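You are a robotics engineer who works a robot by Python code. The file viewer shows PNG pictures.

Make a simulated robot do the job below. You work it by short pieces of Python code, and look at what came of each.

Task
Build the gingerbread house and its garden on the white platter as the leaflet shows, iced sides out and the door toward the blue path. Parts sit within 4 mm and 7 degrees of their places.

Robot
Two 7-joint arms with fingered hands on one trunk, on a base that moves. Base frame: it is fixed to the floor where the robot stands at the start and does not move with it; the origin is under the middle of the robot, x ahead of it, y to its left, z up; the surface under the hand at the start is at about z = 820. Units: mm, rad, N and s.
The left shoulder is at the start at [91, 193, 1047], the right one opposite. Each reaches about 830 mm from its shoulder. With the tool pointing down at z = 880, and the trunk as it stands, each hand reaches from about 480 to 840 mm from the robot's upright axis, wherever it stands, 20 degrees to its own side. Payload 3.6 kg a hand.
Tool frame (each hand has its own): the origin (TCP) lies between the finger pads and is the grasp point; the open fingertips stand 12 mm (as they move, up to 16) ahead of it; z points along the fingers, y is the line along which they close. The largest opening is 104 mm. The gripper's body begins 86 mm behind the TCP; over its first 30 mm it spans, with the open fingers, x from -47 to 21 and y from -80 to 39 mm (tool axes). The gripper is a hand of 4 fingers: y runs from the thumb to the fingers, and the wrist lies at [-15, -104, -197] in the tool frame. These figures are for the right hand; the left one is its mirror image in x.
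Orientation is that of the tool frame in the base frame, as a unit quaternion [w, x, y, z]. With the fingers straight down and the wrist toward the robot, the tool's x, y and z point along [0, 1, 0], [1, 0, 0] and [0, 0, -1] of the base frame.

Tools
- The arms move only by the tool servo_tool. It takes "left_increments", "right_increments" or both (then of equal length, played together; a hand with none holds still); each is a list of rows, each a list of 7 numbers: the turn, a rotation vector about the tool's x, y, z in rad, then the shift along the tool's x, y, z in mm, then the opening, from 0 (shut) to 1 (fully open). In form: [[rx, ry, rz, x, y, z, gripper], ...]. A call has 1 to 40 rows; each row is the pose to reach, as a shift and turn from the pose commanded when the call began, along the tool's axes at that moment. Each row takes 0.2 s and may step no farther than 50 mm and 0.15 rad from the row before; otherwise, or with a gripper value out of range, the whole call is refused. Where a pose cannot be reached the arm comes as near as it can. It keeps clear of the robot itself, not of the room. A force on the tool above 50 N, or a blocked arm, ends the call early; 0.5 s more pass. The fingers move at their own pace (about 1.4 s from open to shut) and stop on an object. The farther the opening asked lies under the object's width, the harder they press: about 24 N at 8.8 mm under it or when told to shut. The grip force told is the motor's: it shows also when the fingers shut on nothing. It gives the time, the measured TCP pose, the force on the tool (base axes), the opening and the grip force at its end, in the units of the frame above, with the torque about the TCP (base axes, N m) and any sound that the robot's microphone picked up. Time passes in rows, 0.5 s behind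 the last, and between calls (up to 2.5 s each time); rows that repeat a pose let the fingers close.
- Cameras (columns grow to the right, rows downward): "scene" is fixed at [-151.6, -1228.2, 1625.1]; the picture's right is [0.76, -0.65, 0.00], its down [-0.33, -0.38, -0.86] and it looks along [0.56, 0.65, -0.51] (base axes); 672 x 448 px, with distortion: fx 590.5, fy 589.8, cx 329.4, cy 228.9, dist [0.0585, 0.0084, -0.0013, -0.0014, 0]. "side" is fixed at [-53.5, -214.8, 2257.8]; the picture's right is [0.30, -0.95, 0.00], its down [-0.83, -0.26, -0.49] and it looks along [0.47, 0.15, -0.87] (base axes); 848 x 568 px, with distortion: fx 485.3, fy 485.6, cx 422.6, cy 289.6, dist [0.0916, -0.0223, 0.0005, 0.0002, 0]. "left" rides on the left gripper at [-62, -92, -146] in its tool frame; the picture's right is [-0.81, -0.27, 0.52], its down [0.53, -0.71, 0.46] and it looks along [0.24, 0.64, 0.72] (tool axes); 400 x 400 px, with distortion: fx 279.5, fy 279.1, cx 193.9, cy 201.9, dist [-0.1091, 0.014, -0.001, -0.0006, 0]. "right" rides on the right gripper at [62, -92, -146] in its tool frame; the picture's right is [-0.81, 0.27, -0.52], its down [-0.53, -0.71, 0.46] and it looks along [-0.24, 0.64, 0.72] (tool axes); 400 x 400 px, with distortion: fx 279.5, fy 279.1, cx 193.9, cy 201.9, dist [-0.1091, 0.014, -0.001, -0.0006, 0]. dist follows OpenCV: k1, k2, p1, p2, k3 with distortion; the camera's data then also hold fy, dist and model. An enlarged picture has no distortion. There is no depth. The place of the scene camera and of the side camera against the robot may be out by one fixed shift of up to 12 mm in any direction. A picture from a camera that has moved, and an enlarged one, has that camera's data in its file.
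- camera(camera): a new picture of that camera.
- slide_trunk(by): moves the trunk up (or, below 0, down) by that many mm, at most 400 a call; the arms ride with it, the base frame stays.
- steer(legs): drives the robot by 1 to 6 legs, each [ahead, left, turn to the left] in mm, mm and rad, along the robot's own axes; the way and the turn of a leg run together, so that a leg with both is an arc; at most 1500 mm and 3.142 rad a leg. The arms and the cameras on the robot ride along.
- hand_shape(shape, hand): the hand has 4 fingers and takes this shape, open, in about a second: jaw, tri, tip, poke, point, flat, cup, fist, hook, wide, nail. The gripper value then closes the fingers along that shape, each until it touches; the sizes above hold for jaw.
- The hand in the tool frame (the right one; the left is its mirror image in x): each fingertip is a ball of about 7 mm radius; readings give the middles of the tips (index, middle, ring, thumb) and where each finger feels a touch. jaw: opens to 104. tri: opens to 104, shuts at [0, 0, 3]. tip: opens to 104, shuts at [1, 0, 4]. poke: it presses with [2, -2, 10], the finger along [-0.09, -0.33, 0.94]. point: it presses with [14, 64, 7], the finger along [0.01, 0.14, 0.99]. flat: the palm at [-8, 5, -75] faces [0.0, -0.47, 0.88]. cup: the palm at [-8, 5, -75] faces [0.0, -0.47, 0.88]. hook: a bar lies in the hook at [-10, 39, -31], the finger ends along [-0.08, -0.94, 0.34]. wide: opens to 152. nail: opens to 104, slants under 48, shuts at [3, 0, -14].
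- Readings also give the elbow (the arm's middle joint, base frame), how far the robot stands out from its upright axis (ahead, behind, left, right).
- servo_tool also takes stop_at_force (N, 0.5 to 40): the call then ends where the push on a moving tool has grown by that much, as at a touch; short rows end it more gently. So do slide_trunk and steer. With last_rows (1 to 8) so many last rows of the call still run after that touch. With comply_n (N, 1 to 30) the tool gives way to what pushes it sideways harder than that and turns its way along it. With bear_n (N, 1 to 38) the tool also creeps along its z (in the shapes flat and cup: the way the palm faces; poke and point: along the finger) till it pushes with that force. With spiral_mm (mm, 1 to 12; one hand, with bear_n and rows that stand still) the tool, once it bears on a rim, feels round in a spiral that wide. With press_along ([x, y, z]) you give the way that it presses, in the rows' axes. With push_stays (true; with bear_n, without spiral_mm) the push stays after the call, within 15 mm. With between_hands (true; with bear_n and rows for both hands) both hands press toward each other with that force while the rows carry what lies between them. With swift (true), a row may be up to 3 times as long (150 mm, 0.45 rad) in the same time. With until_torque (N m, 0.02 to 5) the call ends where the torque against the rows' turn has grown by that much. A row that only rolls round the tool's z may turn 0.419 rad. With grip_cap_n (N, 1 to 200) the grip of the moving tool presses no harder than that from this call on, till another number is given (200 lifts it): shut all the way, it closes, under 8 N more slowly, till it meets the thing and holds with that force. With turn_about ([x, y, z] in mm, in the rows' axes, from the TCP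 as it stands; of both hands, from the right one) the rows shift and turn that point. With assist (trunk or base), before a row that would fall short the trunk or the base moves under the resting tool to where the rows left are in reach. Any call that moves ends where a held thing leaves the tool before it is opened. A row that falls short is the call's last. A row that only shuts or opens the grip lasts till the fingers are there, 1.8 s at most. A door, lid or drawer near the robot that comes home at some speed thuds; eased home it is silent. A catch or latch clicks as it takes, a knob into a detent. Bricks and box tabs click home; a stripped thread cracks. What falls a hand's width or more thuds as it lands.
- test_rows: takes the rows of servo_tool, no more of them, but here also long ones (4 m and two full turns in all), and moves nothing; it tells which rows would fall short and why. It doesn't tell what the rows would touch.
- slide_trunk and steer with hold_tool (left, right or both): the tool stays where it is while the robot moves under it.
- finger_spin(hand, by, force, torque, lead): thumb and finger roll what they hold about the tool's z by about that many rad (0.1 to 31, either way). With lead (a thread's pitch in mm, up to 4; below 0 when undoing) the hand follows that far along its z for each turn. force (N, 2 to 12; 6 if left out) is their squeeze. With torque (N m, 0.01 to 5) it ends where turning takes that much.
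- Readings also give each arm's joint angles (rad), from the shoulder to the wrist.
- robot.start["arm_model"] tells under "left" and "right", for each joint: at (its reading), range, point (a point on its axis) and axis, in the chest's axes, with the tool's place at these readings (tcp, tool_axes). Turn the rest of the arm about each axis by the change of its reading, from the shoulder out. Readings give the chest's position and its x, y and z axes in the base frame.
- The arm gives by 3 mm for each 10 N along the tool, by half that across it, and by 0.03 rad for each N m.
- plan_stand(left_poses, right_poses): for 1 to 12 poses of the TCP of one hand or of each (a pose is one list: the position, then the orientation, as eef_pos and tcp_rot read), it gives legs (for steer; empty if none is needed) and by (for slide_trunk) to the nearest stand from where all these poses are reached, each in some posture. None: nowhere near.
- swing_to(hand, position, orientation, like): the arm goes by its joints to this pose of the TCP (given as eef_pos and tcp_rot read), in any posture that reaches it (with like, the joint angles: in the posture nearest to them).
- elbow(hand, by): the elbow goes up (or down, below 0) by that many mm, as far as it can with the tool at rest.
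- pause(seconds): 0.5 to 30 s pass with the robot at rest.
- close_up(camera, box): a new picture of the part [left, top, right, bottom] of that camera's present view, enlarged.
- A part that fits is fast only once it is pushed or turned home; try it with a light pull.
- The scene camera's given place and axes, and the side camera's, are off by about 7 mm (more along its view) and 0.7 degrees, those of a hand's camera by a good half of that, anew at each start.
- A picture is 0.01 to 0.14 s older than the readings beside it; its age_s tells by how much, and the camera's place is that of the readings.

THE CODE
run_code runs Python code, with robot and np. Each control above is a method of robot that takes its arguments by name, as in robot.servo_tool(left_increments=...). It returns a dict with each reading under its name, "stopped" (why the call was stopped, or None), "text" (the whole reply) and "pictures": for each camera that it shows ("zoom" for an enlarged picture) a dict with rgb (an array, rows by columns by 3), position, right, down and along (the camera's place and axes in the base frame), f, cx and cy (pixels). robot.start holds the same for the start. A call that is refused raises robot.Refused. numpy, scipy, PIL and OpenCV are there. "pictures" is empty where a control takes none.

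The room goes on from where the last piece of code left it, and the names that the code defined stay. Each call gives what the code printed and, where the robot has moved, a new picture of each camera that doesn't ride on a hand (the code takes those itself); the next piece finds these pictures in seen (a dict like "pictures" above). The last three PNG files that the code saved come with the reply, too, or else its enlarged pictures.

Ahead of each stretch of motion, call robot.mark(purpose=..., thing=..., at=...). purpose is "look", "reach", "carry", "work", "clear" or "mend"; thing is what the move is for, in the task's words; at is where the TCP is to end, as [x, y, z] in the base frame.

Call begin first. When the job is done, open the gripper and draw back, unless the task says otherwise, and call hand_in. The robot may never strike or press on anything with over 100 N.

Request:
begin()

```text
The code runs in /workdir/runs/start0.
clock: 0.0
left_eef_pos: [536.6, 265.2, 1074.2]
left_tcp_rot: [0.001, 0.707, 0.707, 0.0]
left_contact_force: [0.3, 0.2, -0.6]
left_ft_torque: [-0.01, 0.03, -0.01]
left_gripper_width: 103.8
left_grip_force: 0.1
left_shape: jaw
left_fingertips: [[-6.2, 57.4, 3.0], [11.0, 59.7, 4.3], [28.2, 60.5, -0.1], [-0.1, -58.2, 1.9]]
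left_joint angles: [2.063, 0.833, -0.571, 1.806, 1.136, -2.011, 0.621]
left_elbow: [315.2, 413.0, 1040.9]
right_eef_pos: [445.8, -163.8, 1042.5]
right_tcp_rot: [0.0, 0.707, 0.707, 0.0]
right_contact_force: [-0.6, 0.2, 0.1]
right_ft_torque: [-0.02, 0.02, -0.01]
right_gripper_width: 103.4
right_grip_force: 0.0
right_shape: jaw
right_fingertips: [[5.8, 58.2, 3.3], [-11.3, 59.1, 3.6], [-27.0, 59.1, -0.1], [0.4, -59.3, 2.6]]
right_joint angles: [2.206, 0.85, -0.812, 2.232, -1.751, 2.011, -1.955]
right_elbow: [314.4, -412.5, 1070.4]
trunk travel left (down, up): [-275.0, 261.0]
robot x, y, heading: [-2.3, -0.7, -0.001]
stands out: [612.0, 288.0, 492.0, 488.0]
chest position: [75.5, 0.4, 1058.7]
chest axes: [[0.8142, 0.0, -0.5806], [0.0, 1.0, 0.0], [0.5806, 0.0, 0.8142]]
at 0 s; pictures: scene, side
```

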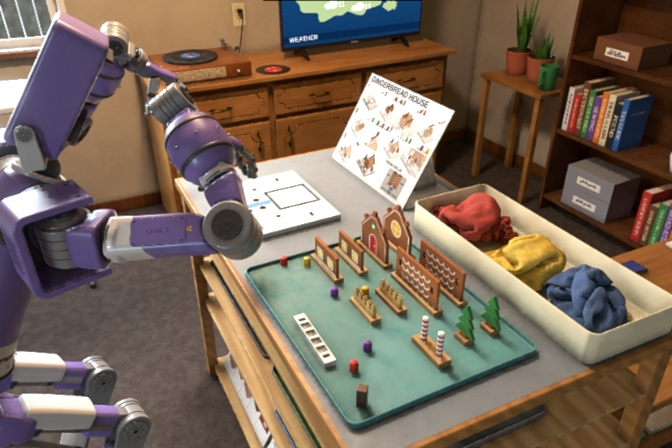

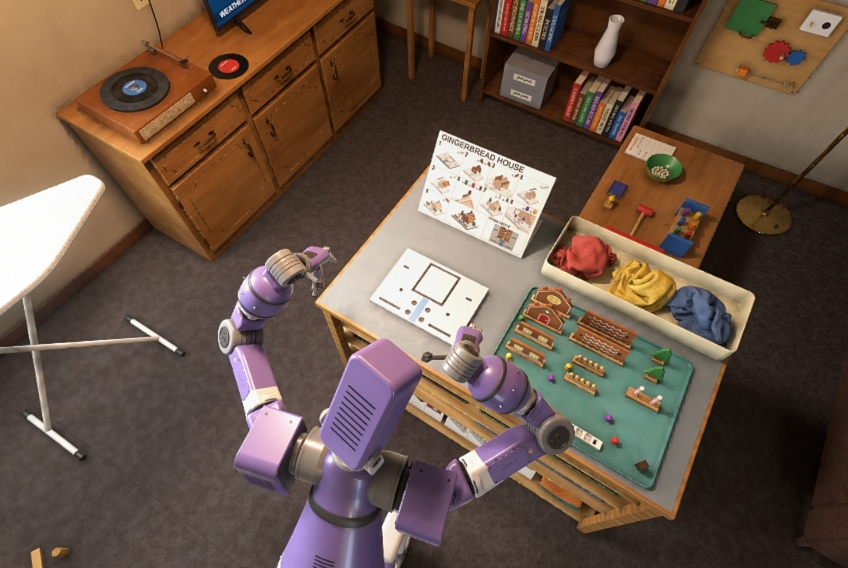

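```python
from PIL import Image
import cv2
def save(p,name,scale=1):
    im=Image.fromarray(p['rgb'] if isinstance(p,dict) else p)
    if scale!=1: im=im.resize((int(im.width*scale),int(im.height*scale)),Image.LANCZOS)
    im.save(name)
r=robot.close_up(camera='side',box=[410,120,565,265]); print(r['text']); z=r['pictures']['zoom']; print(z['rgb'].shape,{k:v for k,v in z.items() if k!='rgb'}); save(z,'a.png')
r=robot.close_up(camera='scene',box=[325,65,465,215]); z=r['pictures']['zoom']; save(z,'b.png')
print(robot.start.keys())
print(robot.start['arm_model'])
```

```text
3.99 times; it has an f, cx and cy of its own
(572, 848, 3) {'position': array([ -53.5, -214.8, 2257.8]), 'right': array([ 0.298 , -0.9546,  0.    ]), 'down': array([-0.8297, -0.259 , -0.4945]), 'along': array([ 0.472 ,  0.1473, -0.8692]), 'f': 1935.5, 'cx': 167.3, 'cy': 669.1, 'age_s': 0.092}
dict_keys(['stopped', 'text', 'clock', 'left_eef_pos', 'left_tcp_rot', 'left_contact_force', 'left_ft_torque', 'left_gripper_width', 'left_grip_force', 'left_shape', 'left_fingertips', 'left_joint angles', 'left_elbow', 'right_eef_pos', 'right_tcp_rot', 'right_contact_force', 'right_ft_torque', 'right_gripper_width', 'right_grip_force', 'right_shape', 'right_fingertips', 'right_joint angles', 'right_elbow', 'trunk travel left (down, up)', 'robot x, y, heading', 'stands out', 'chest position', 'chest axes', 'pictures', 'arm_model'])
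{'left': {'at': [2.06333, 0.83252, -0.57002, 1.80694, 1.13638, -2.0101, 0.62064], 'range': [[-1.15192, 2.96706], [-0.40143, 2.56563], [-2.56563, 2.56563], [0.03491, 2.51327], [-2.86234, 2.86234], [-2.00713, 2.00713], [-3.00197, 3.00197]], 'point': [[20.0, 124.6, 0.0], [20.0, 192.6, 0.0], [75.5, 261.8, 29.8], [203.7, 412.8, 126.4], [203.2, 382.8, 218.3], [167.2, 279.7, 380.9], [219.7, 279.7, 364.4]], 'axis': [[0.0, -1.0, 0.0], [-0.4729, 0.0, 0.8811], [-0.593, -0.7396, -0.3183], [0.8038, -0.5666, -0.1811], [0.1839, 0.5262, -0.8303], [-0.1749, -0.8137, -0.5544], [-0.9536, -0.0001, 0.301]], 'slides': [False, False, False, False, False, False, False], 'tcp': [366.8, 264.7, 280.9], 'tool_axes': [[-0.0001, 1.0, -0.0002], [0.8143, 0.0002, 0.5805], [0.5805, -0.0001, -0.8143]]}, 'right': {'at': [2.2061, 0.85032, -0.81071, 2.23263, -1.74987, 2.00992, -1.95477], 'range': [[-1.15192, 2.96706], [-0.40143, 2.56563], [-2.56563, 2.56563], [0.03491, 2.51327], [-2.86234, 2.86234], [-2.00713, 2.00713], [-3.00197, 3.00197]], 'point': [[20.0, -124.6, 0.0], [20.0, -192.6, 0.0], [69.7, -263.0, 36.6], [186.5, -413.2, 147.7], [171.4, -344.5, 214.1], [112.0, -180.2, 302.6], [164.5, -180.2, 286.0]], 'axis': [[0.0, -1.0, 0.0], [0.5934, 0.0, -0.8049], [0.531, -0.7515, 0.3914], [-0.8469, -0.4545, 0.2762], [-0.303, 0.8391, 0.4519], [-0.2792, 0.3752, -0.8839], [0.9535, -0.0002, -0.3013]], 'slides': [False, False, False, False, False, False, False], 'tcp': [311.5, -165.2, 202.6], 'tool_axes': [[0.0004, 1.0, 0.0006], [0.8145, -0.0007, 0.5802], [0.5802, 0.0003, -0.8145]]}}
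at 0 s; pictures: a.png, b.png
```

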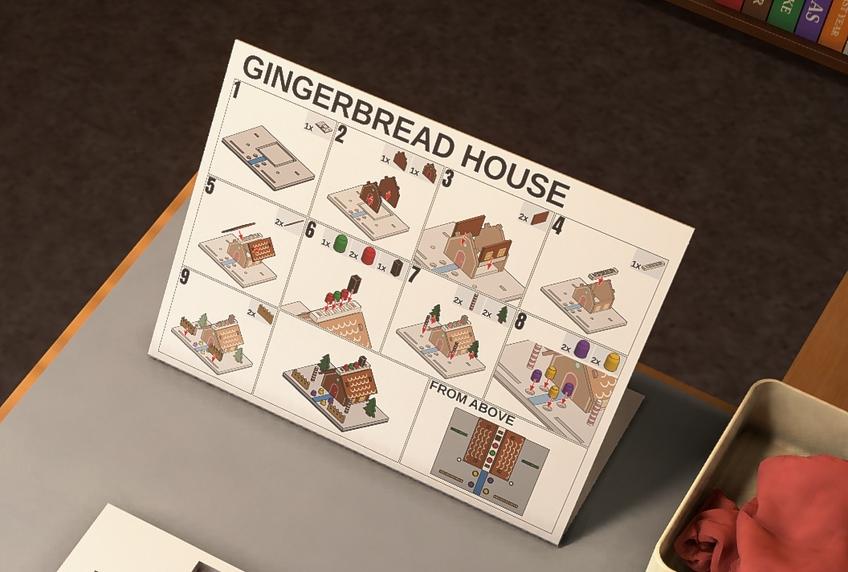

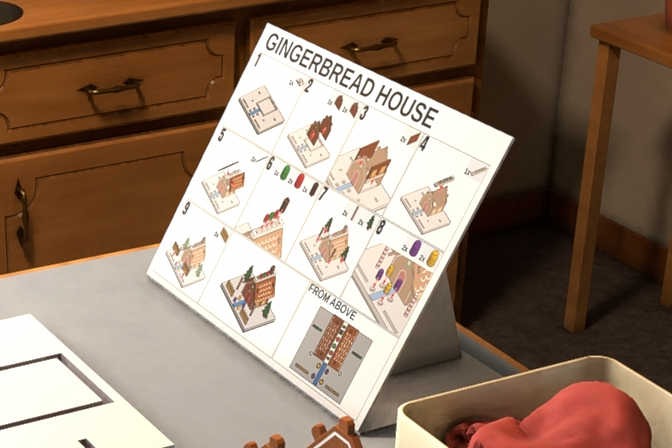

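```python
def zoom(cam,box):
    r=robot.close_up(camera=cam,box=box); return r['pictures']['zoom']
def ray(p,u,v):
    if 'dist' in p and p.get('dist') is not None:
        K=np.array([[p['f'],0,p['cx']],[0,p.get('fy',p['f']),p['cy']],[0,0,1]])
        x,y=cv2.undistortPoints(np.array([[[u,v]]],float),K,np.array(p['dist'],float))[0,0]
    else:
        x=(u-p['cx'])/p['f']; y=(v-p['cy'])/p['f']
    d=np.array(p['right'])*x+np.array(p['down'])*y+np.array(p['along'])
    return np.array(p['position'],float),d/np.linalg.norm(d)
def proj(p,X):
    X=np.atleast_2d(np.array(X,float))-np.array(p['position'])
    c=np.stack([X@np.array(p['right']),X@np.array(p['down']),X@np.array(p['along'])],1)
    x=c[:,0]/c[:,2]; y=c[:,1]/c[:,2]
    if p.get('dist') is not None:
        k1,k2,p1,p2,k3=p['dist']; r2=x*x+y*y; q=1+k1*r2+k2*r2**2+k3*r2**3
        x,y=x*q+2*p1*x*y+p2*(r2+2*x*x), y*q+p1*(r2+2*y*y)+2*p2*x*y
    return np.stack([x*p['f']+p['cx'],y*p.get('fy',p['f'])+p['cy']],1)
def onz(p,u,v,z):
    o,d=ray(p,u,v); return o+d*(z-o[2])/d[2]
def tri(*obs):
    A=np.zeros((3,3));b=np.zeros(3);R=[]
    for p,u,v in obs:
        o,d=ray(p,u,v); M=np.eye(3)-np.outer(d,d);A+=M;b+=M@o;R.append((M,o))
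    X=np.linalg.solve(A,b); return X,[round(float(np.linalg.norm(M@(X-o))),1) for M,o in R]
np.set_printoptions(precision=1,suppress=True)
S0=robot.start['pictures']
print({k:v for k,v in S0['side'].items() if k!='rgb'})
print({k:v for k,v in S0['scene'].items() if k!='rgb'})
zs=[zoom('side',b) for b in ([410,125,550,220],[410,170,550,265],[440,150,560,260])]
for z in zs: print(z['f'],z['rgb'].shape)
save(zs[0],'a.png',1.8);save(zs[1],'b.png',1.8)
```

```text
{'position': array([ -53.5, -214.8, 2257.8]), 'right': array([ 0.3, -1. ,  0. ]), 'down': array([-0.8, -0.3, -0.5]), 'along': array([ 0.5,  0.1, -0.9]), 'f': 485.3, 'cx': 422.6, 'cy': 289.6, 'fy': 485.6, 'dist': array([ 0.1, -0. ,  0. ,  0. ,  0. ]), 'model': 'radial', 'age_s': 0.092}
{'position': array([ -151.6, -1228.2,  1625.1]), 'right': array([ 0.8, -0.7,  0. ]), 'down': array([-0.3, -0.4, -0.9]), 'along': array([ 0.6,  0.7, -0.5]), 'f': 590.5, 'cx': 329.4, 'cy': 228.9, 'fy': 589.8, 'dist': array([ 0.1,  0. , -0. , -0. ,  0. ]), 'model': 'radial', 'age_s': 0.104}
2955.1 (572, 848, 3)
2937.6 (572, 848, 3)
2541.2 (572, 848, 3)
at 0 s; pictures: a.png, b.png
```

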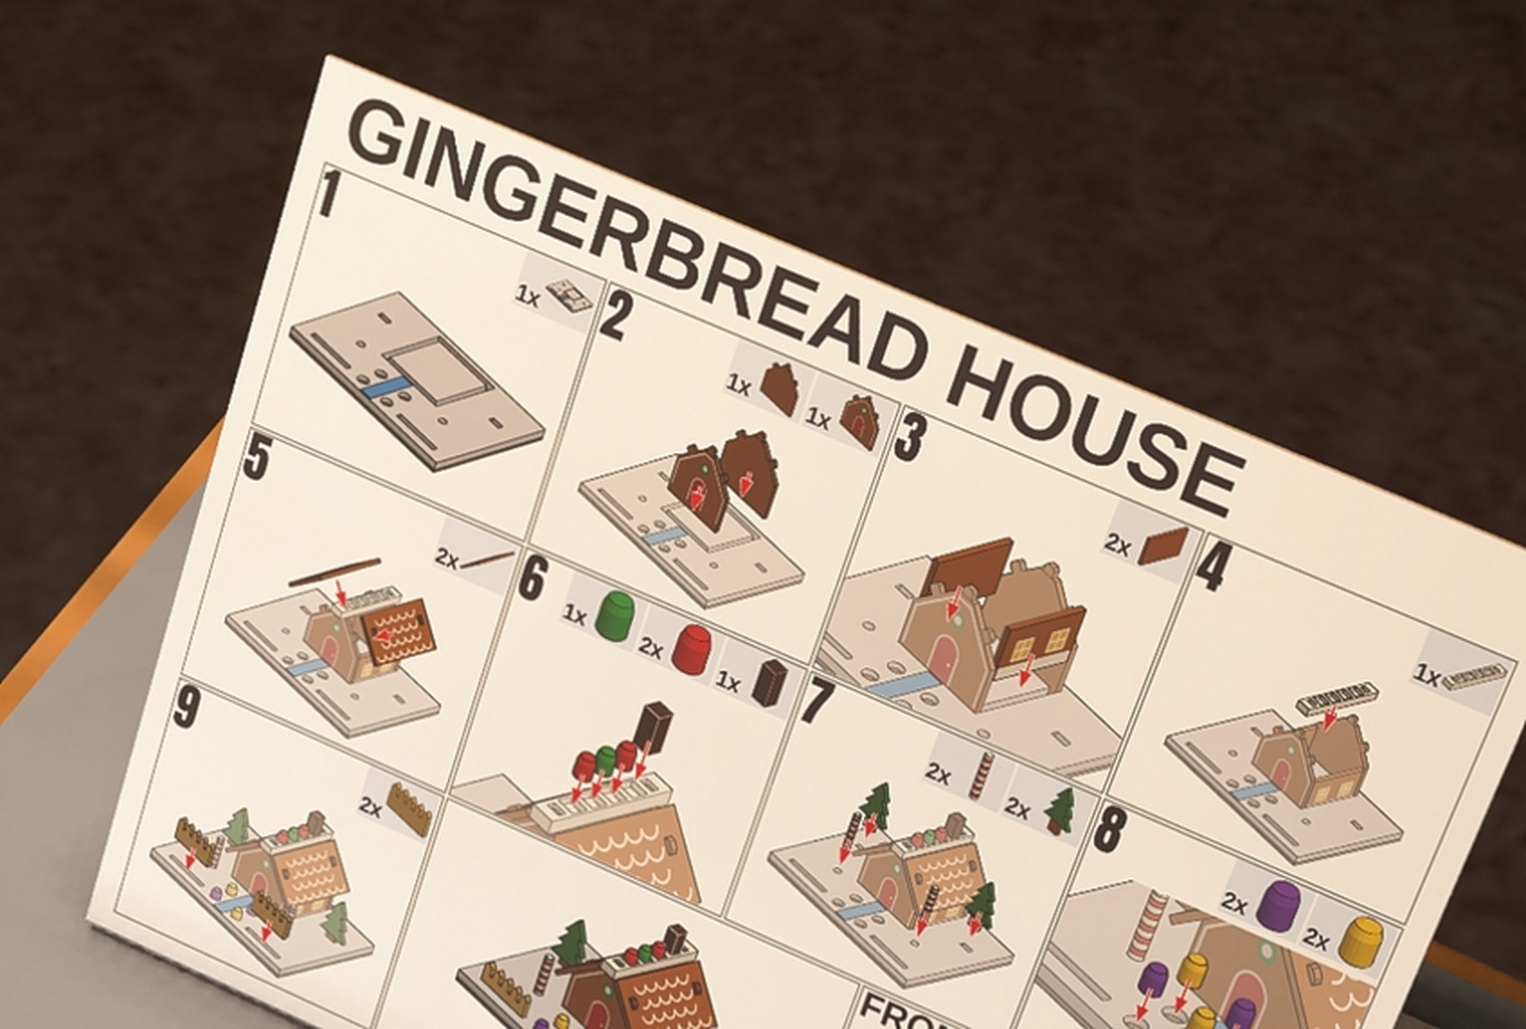

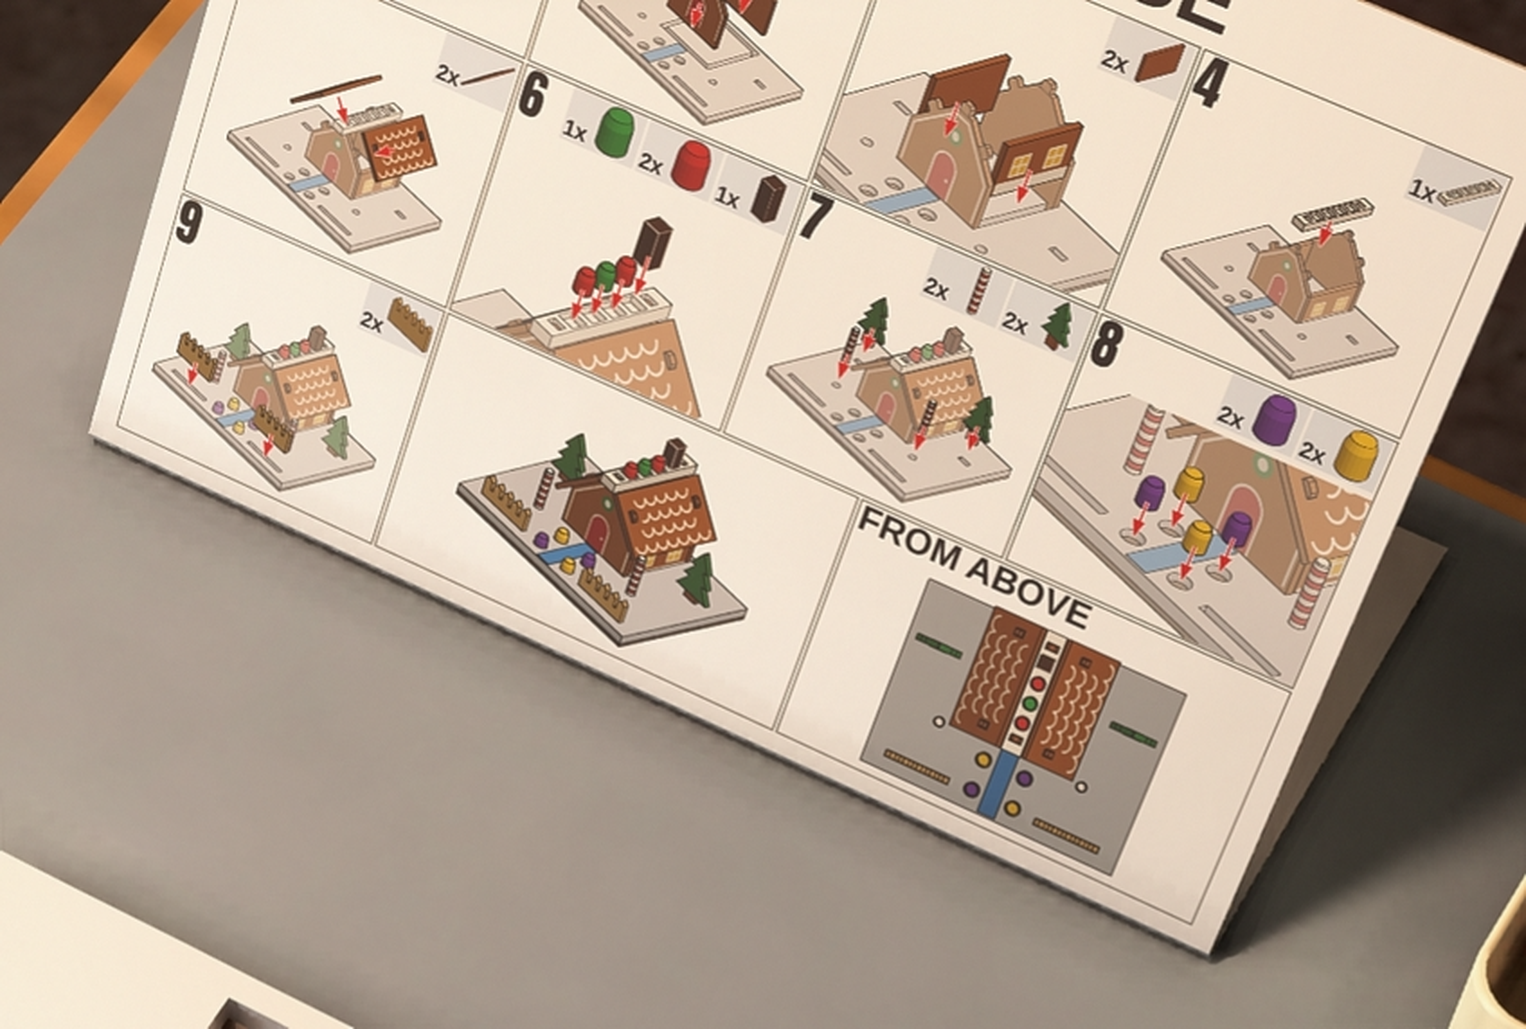

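```python
zp=zoom('side',[362,245,502,340]); save(zp,'a.png',1.8)
zt1=zoom('side',[495,280,635,375]); save(zt1,'b.png',1.8)
zt2=zoom('side',[550,340,690,435]); save(zt2,'c.png',1.8)
```

```text
at 0 s; pictures: a.png, b.png, c.png
```

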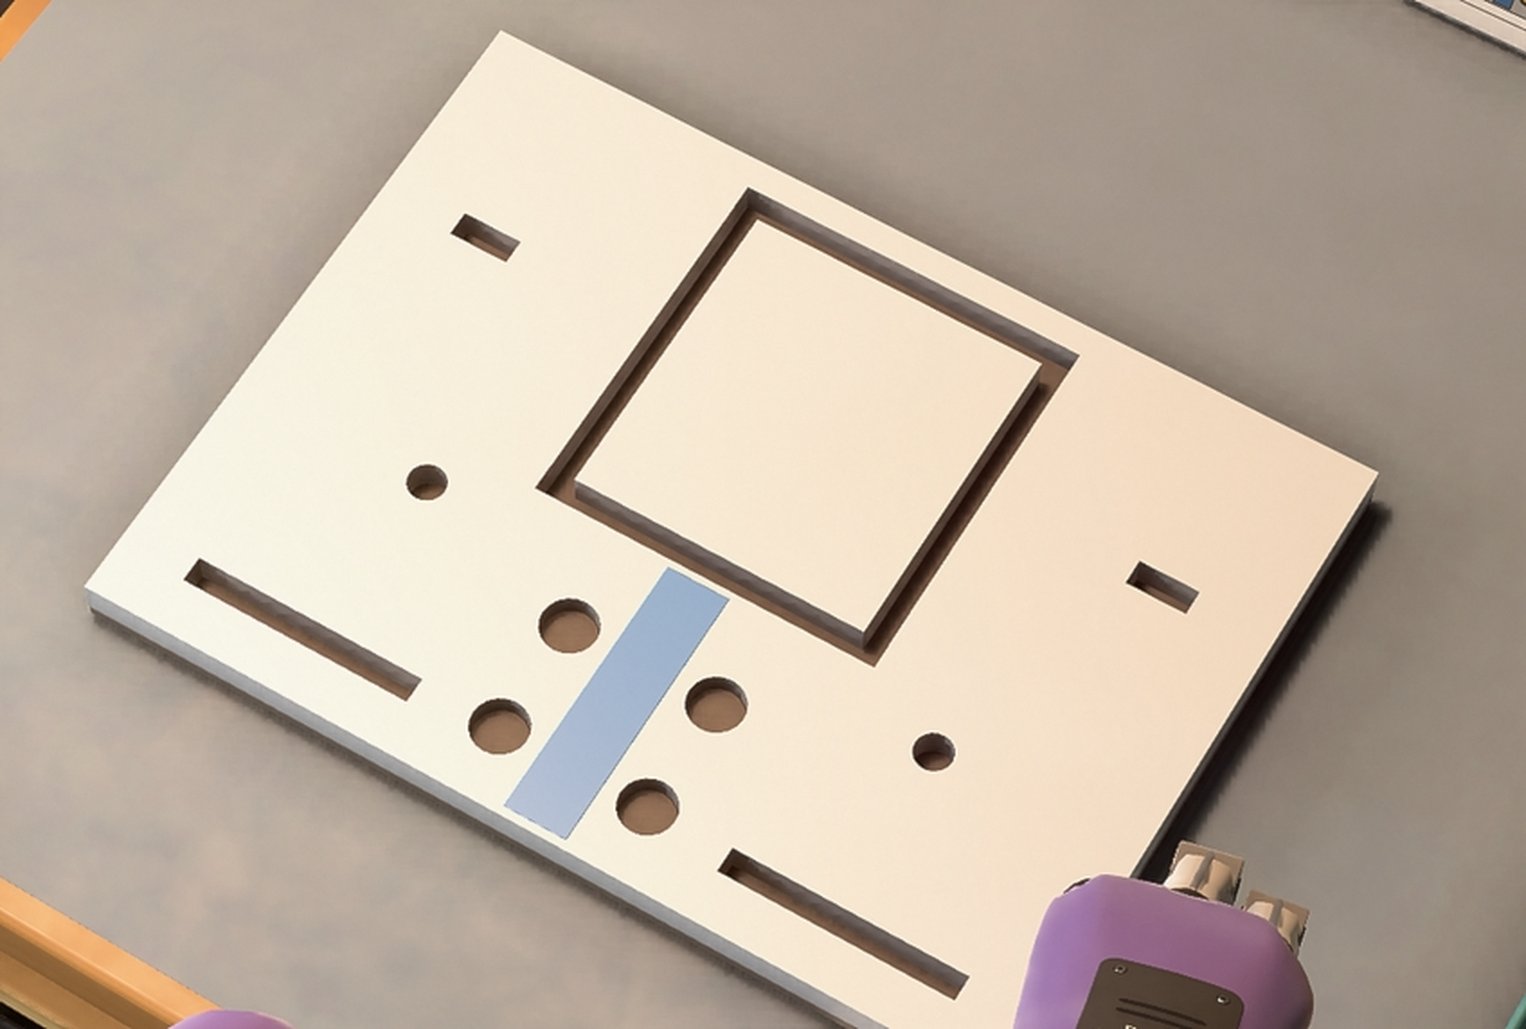

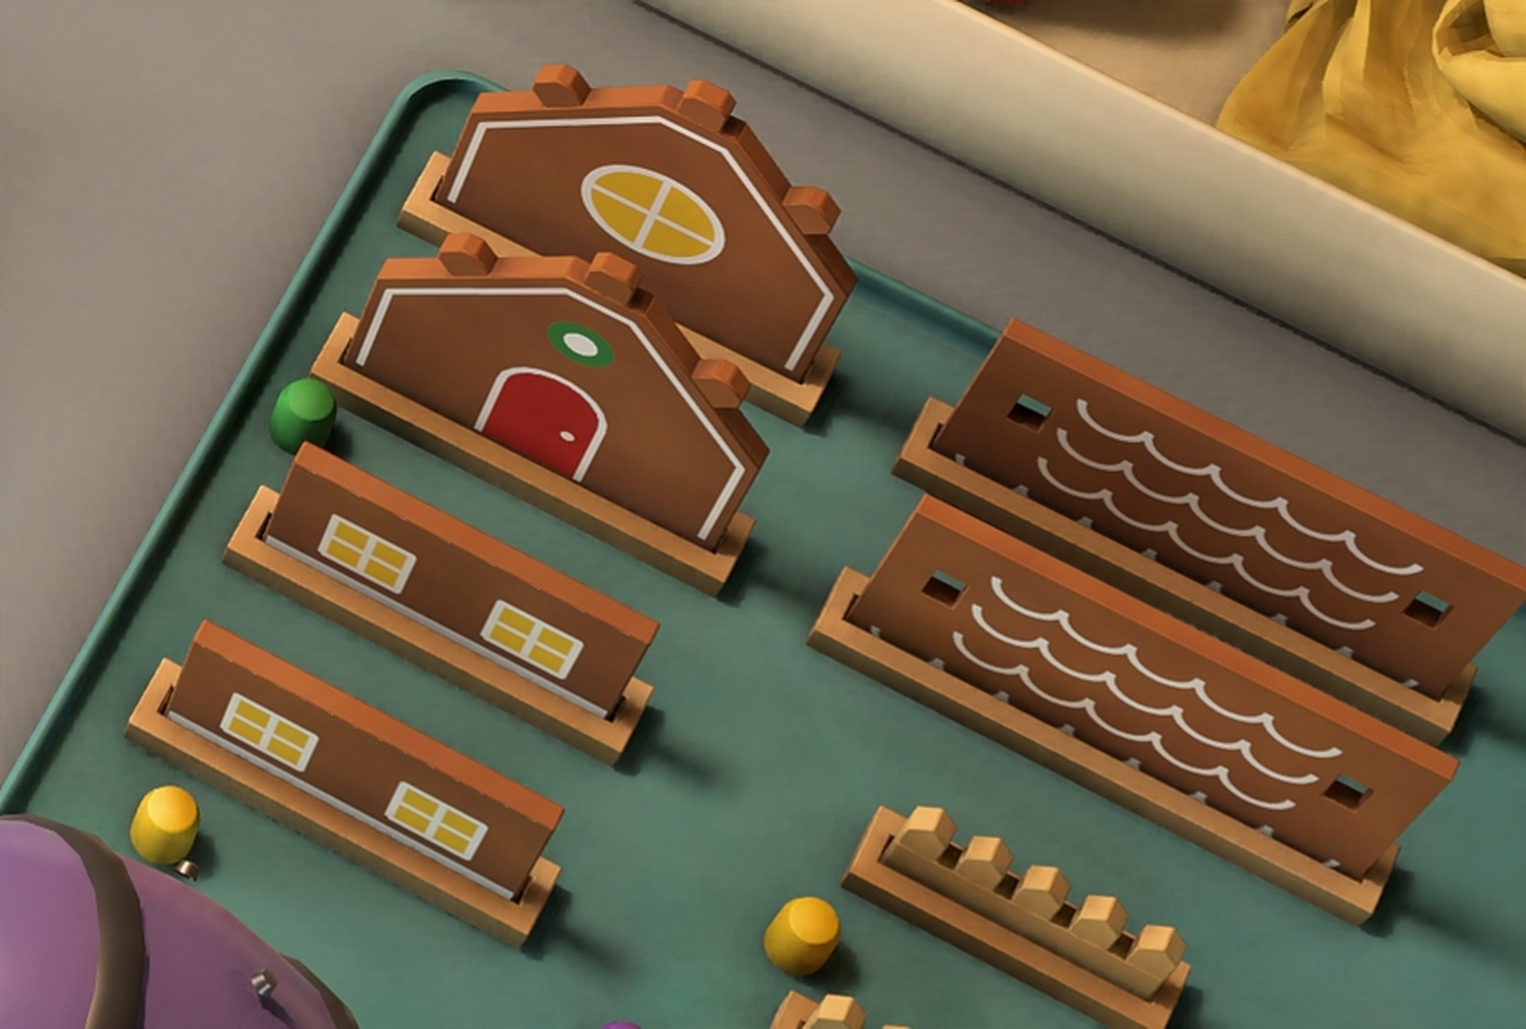

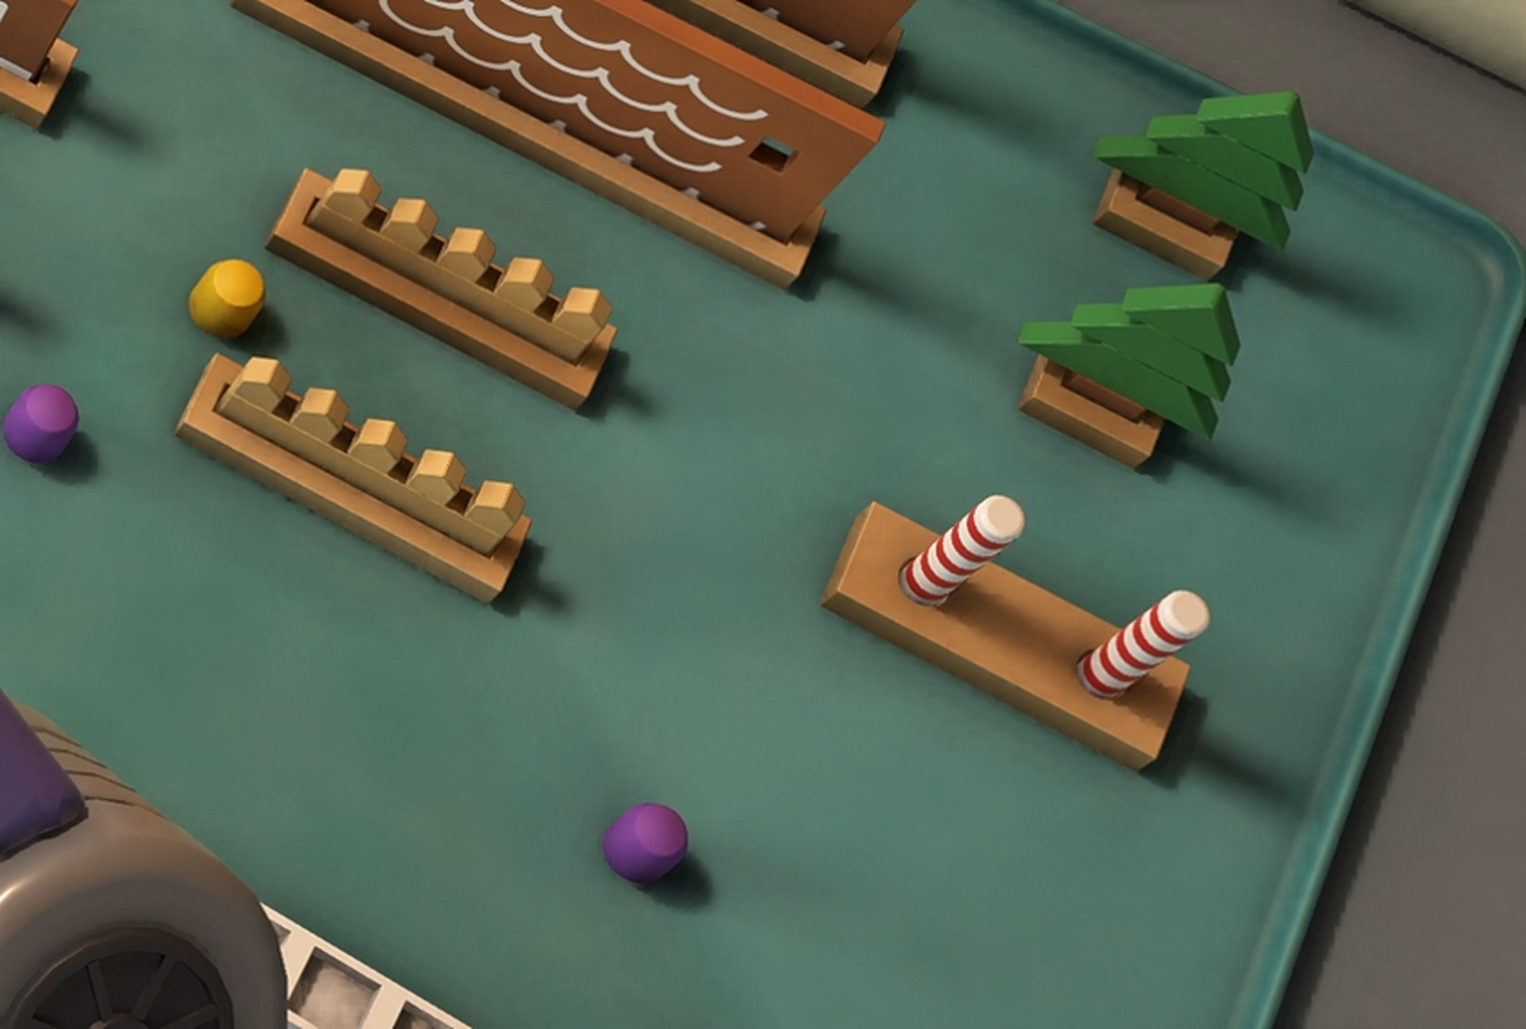

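```python
sp=zoom('scene',[232,162,344,237]); save(sp,'a.png',2)
st1=zoom('scene',[305,200,417,285]); save(st1,'b.png',2)
st2=zoom('scene',[380,230,492,320]); save(st2,'c.png',2)
```

```text
at 0 s; pictures: a.png, b.png, c.png
```

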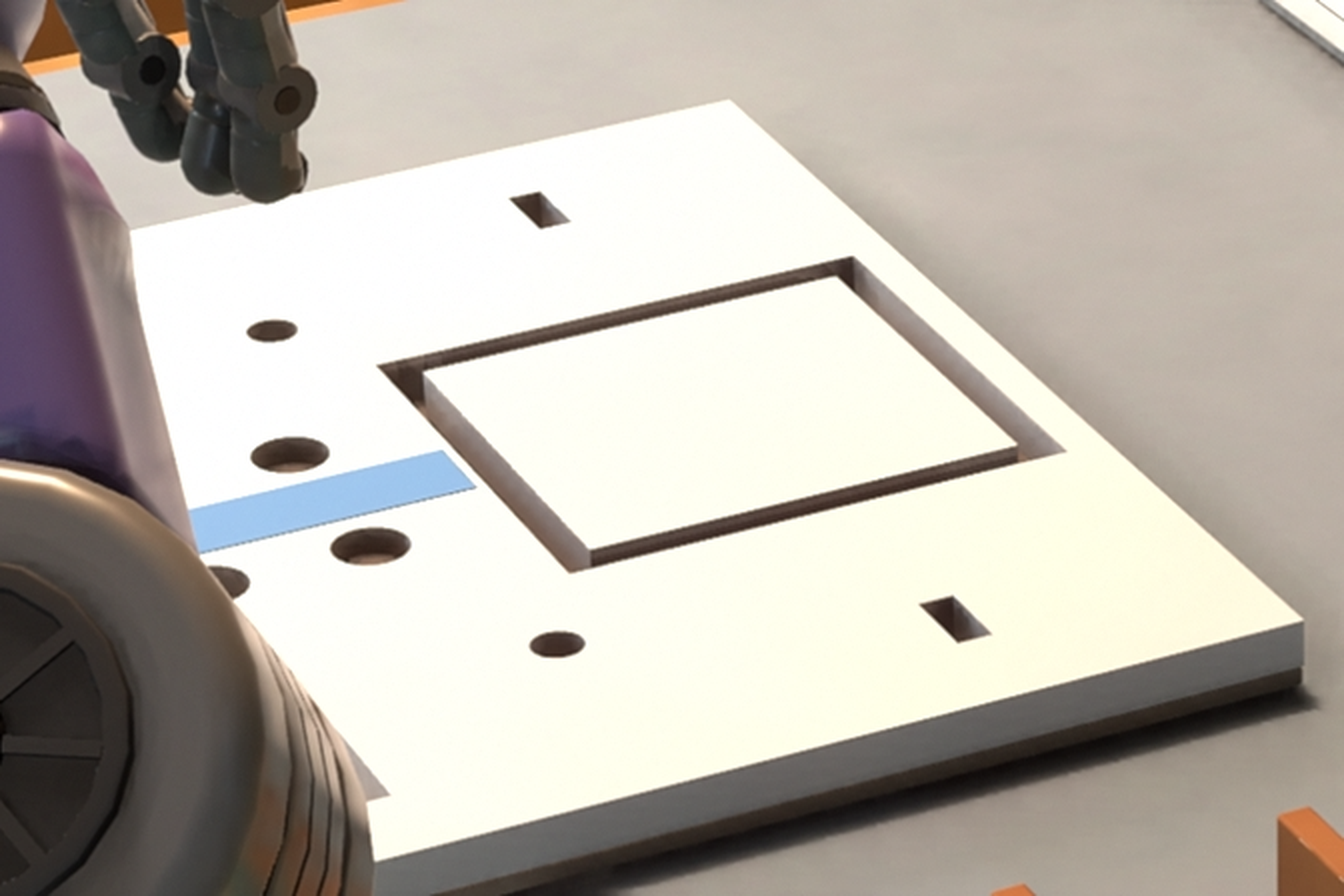

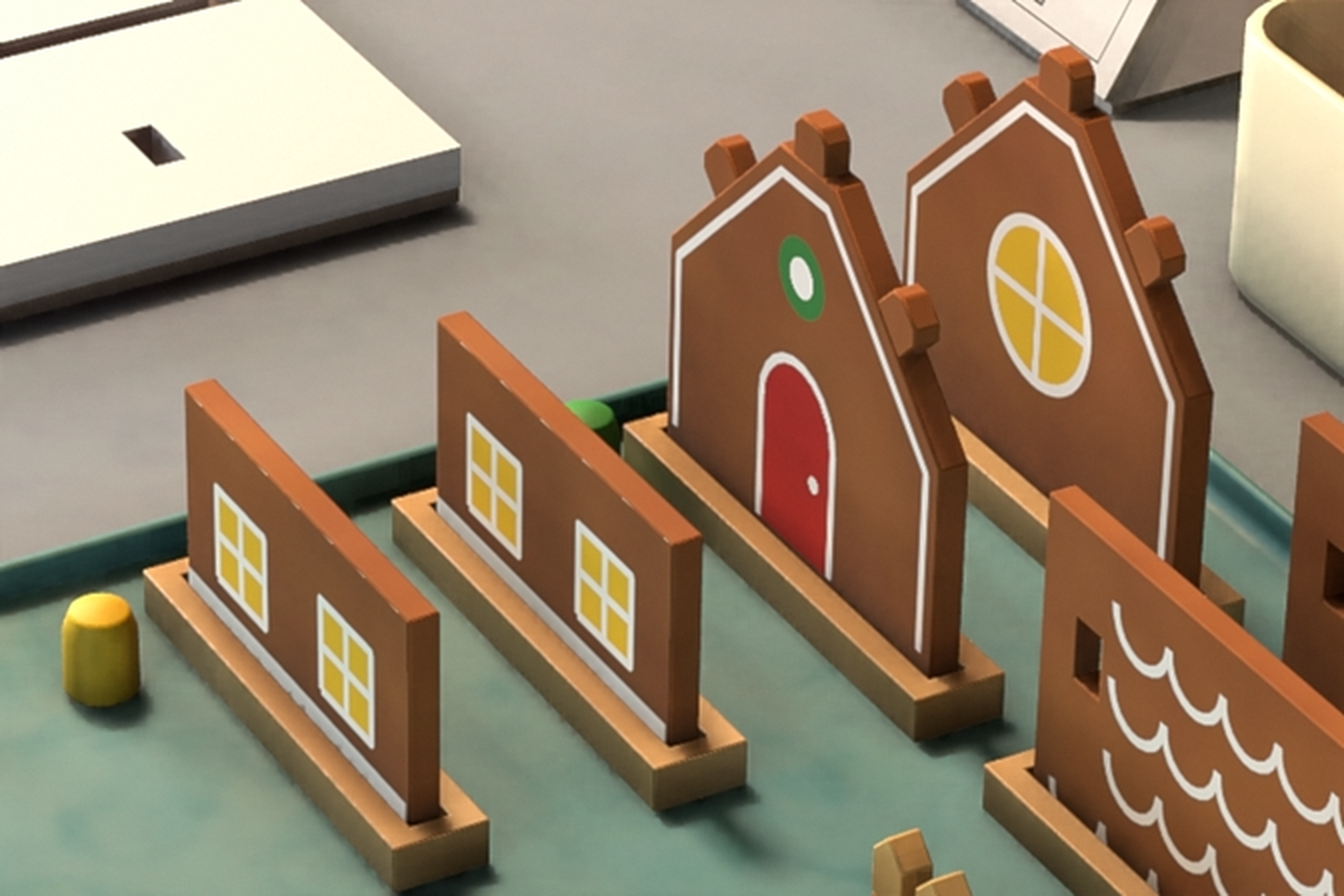

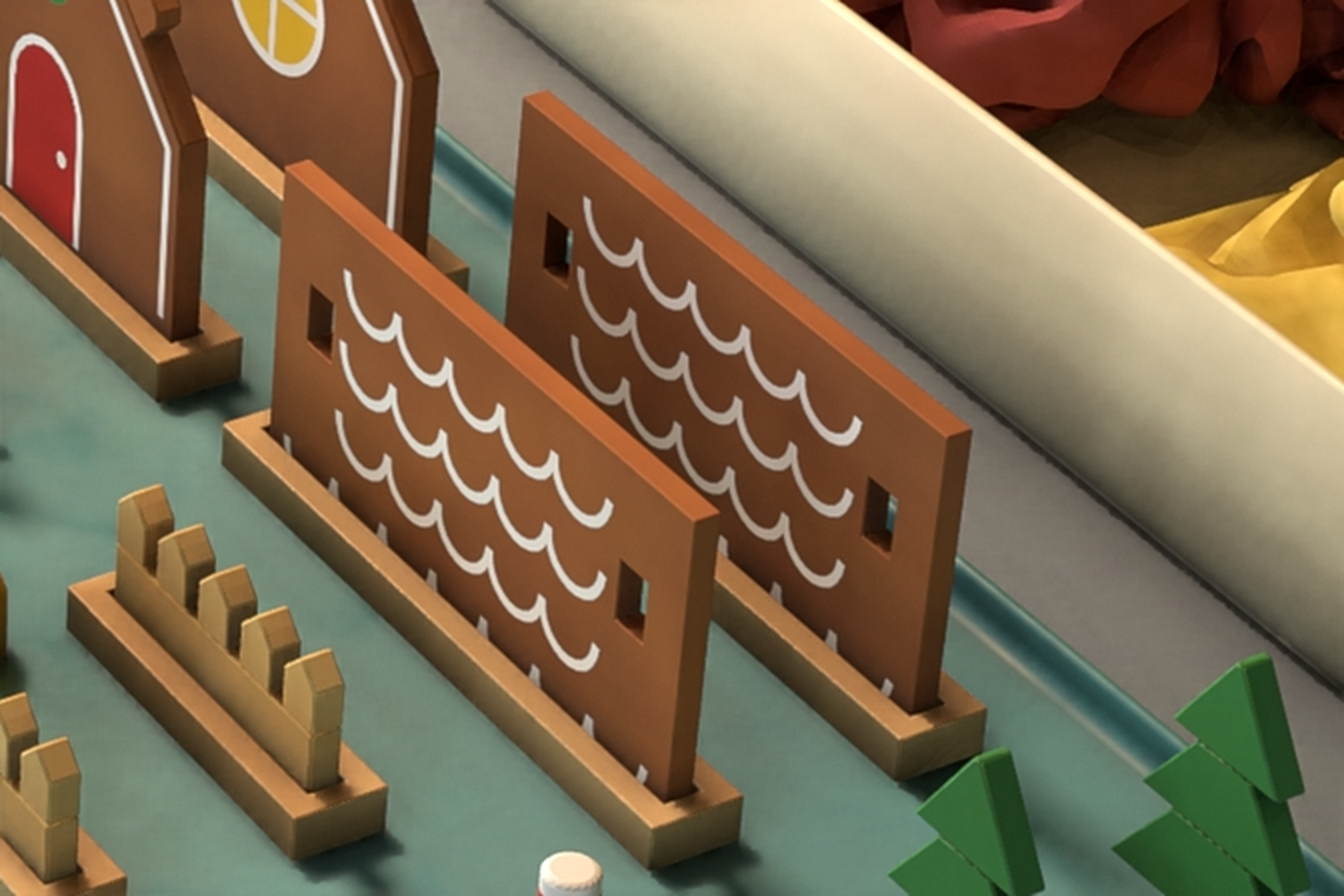

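```python
st3=zoom('scene',[285,305,397,415]); save(st3,'a.png',2)
st4=zoom('scene',[400,290,512,375]); save(st4,'b.png',2)
zt3=zoom('side',[545,400,685,495]); save(zt3,'c.png',1.8)
```

```text
at 0 s; pictures: a.png, b.png, c.png
```

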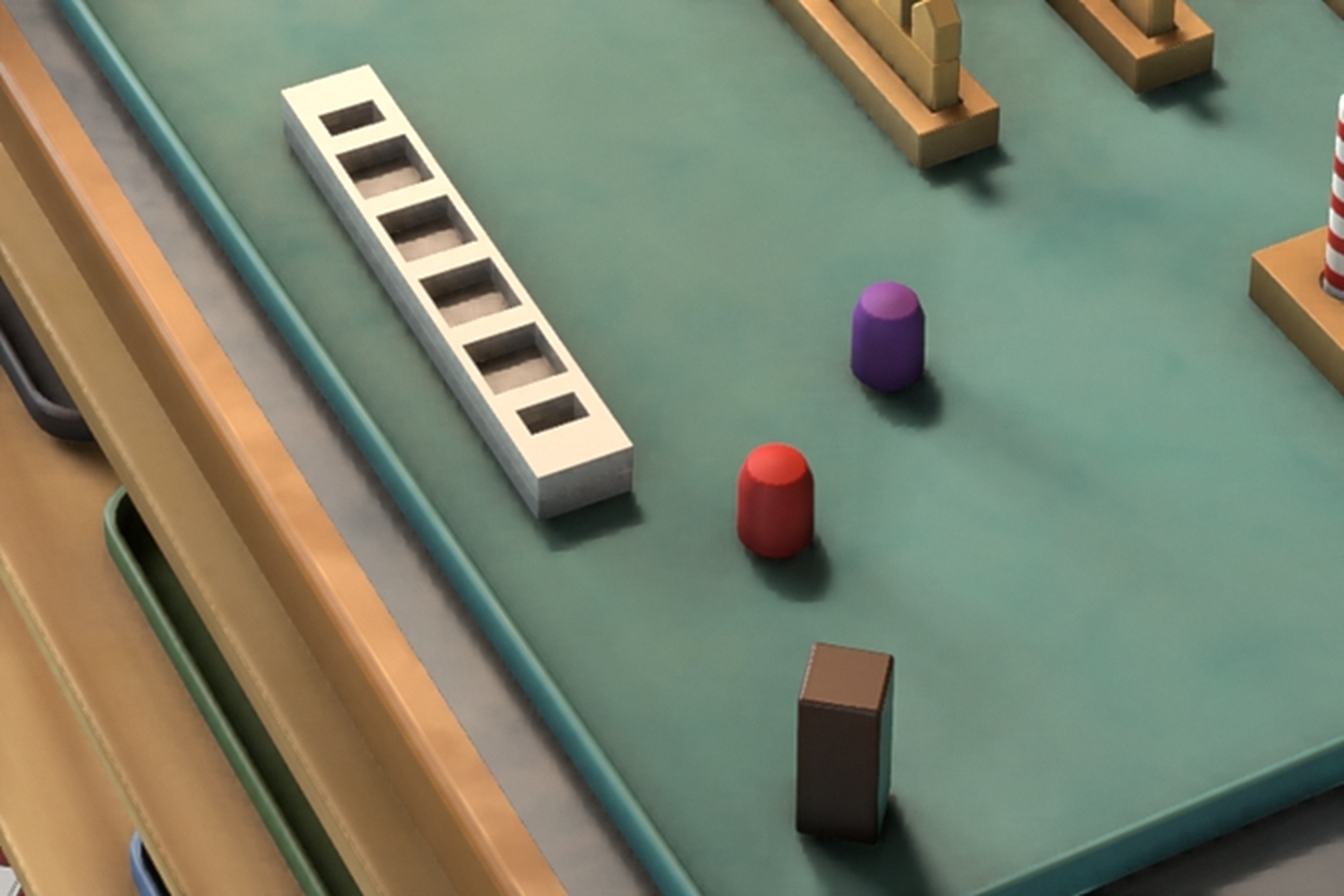

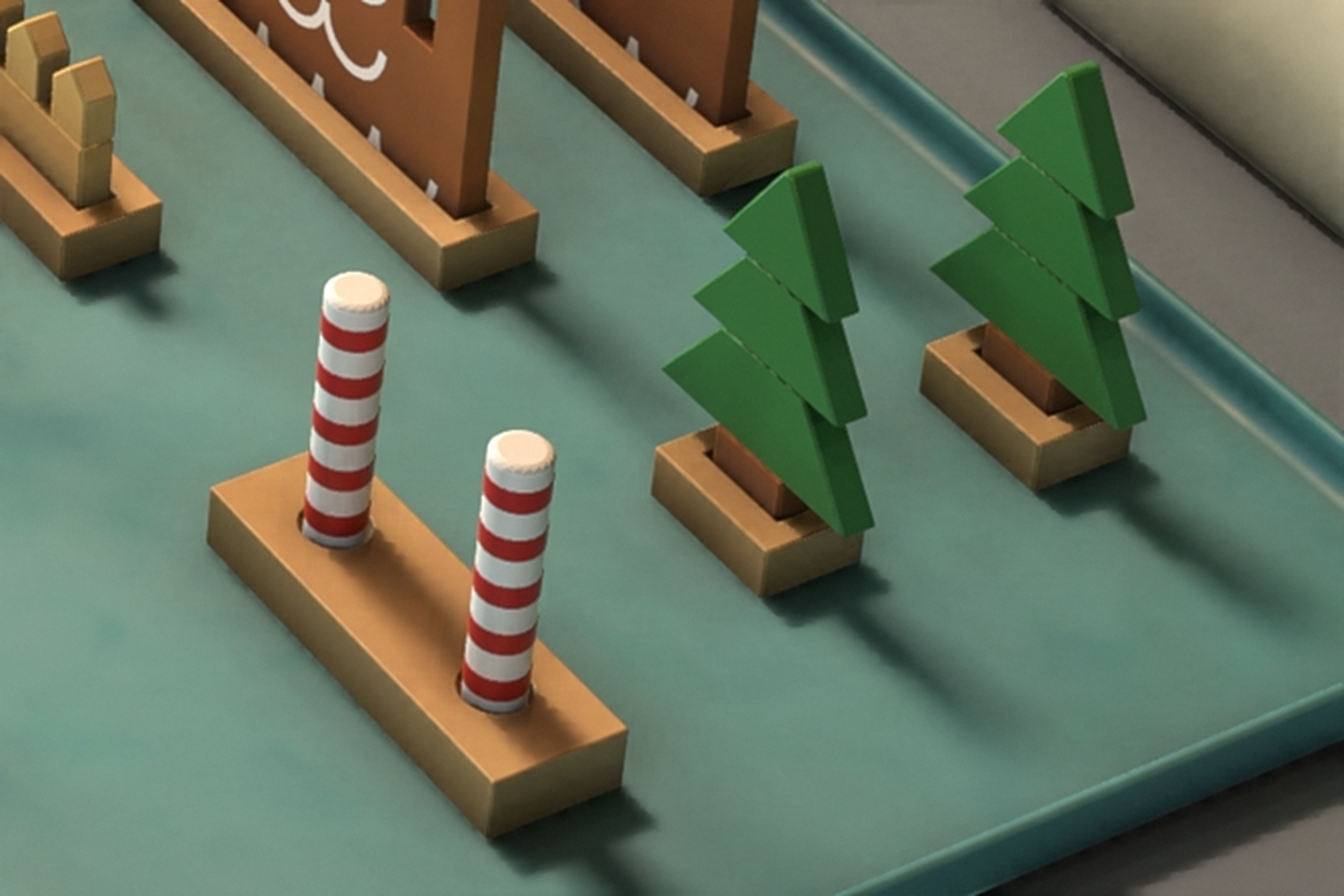

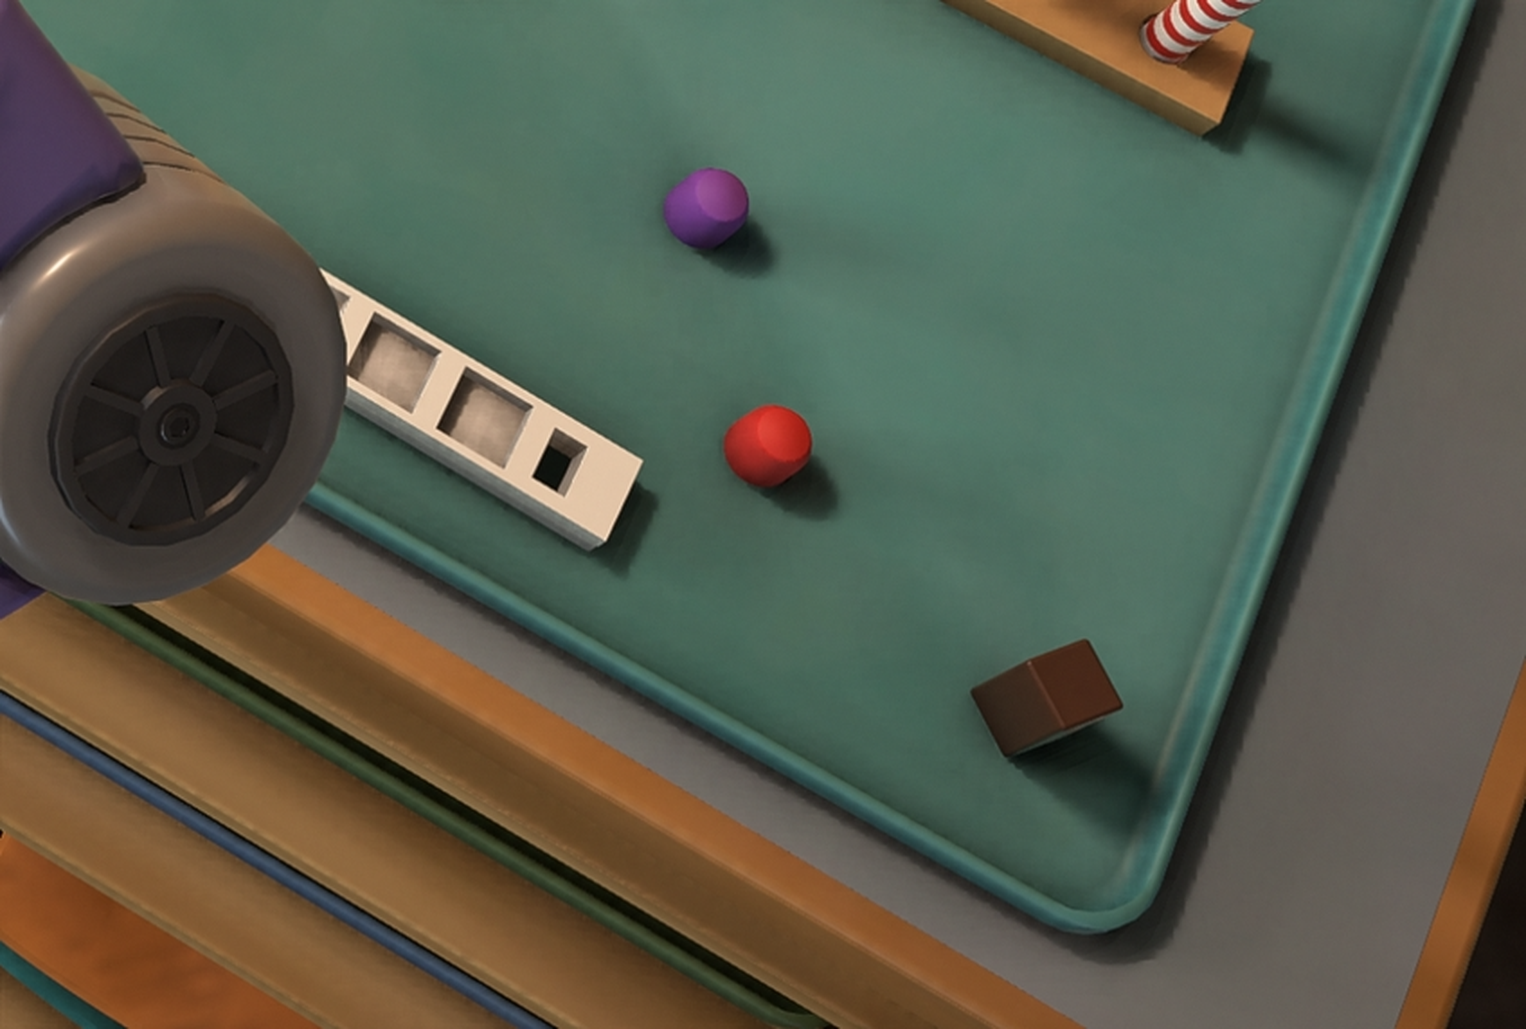

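```python
def cam(c):
    return robot.camera(camera=c)['pictures'][c]
R0=cam('right'); L0=cam('left'); save(R0,'a.png',2.5); save(L0,'b.png',2.5)
print({k:v for k,v in R0.items() if k!='rgb'})
st5=zoom('scene',[320,265,432,340]); save(st5,'c.png',2)
```

```text
{'position': array([ 354.4, -102.6, 1190. ]), 'right': array([ 0.3, -0.8,  0.5]), 'down': array([-0.7, -0.5, -0.5]), 'along': array([ 0.6, -0.2, -0.7]), 'f': 279.5, 'cx': 193.9, 'cy': 201.9, 'fy': 279.1, 'dist': array([-0.1,  0. , -0. , -0. ,  0. ]), 'model': 'radial', 'age_s': 0.096}
at 0 s; pictures: a.png, b.png, c.png
```

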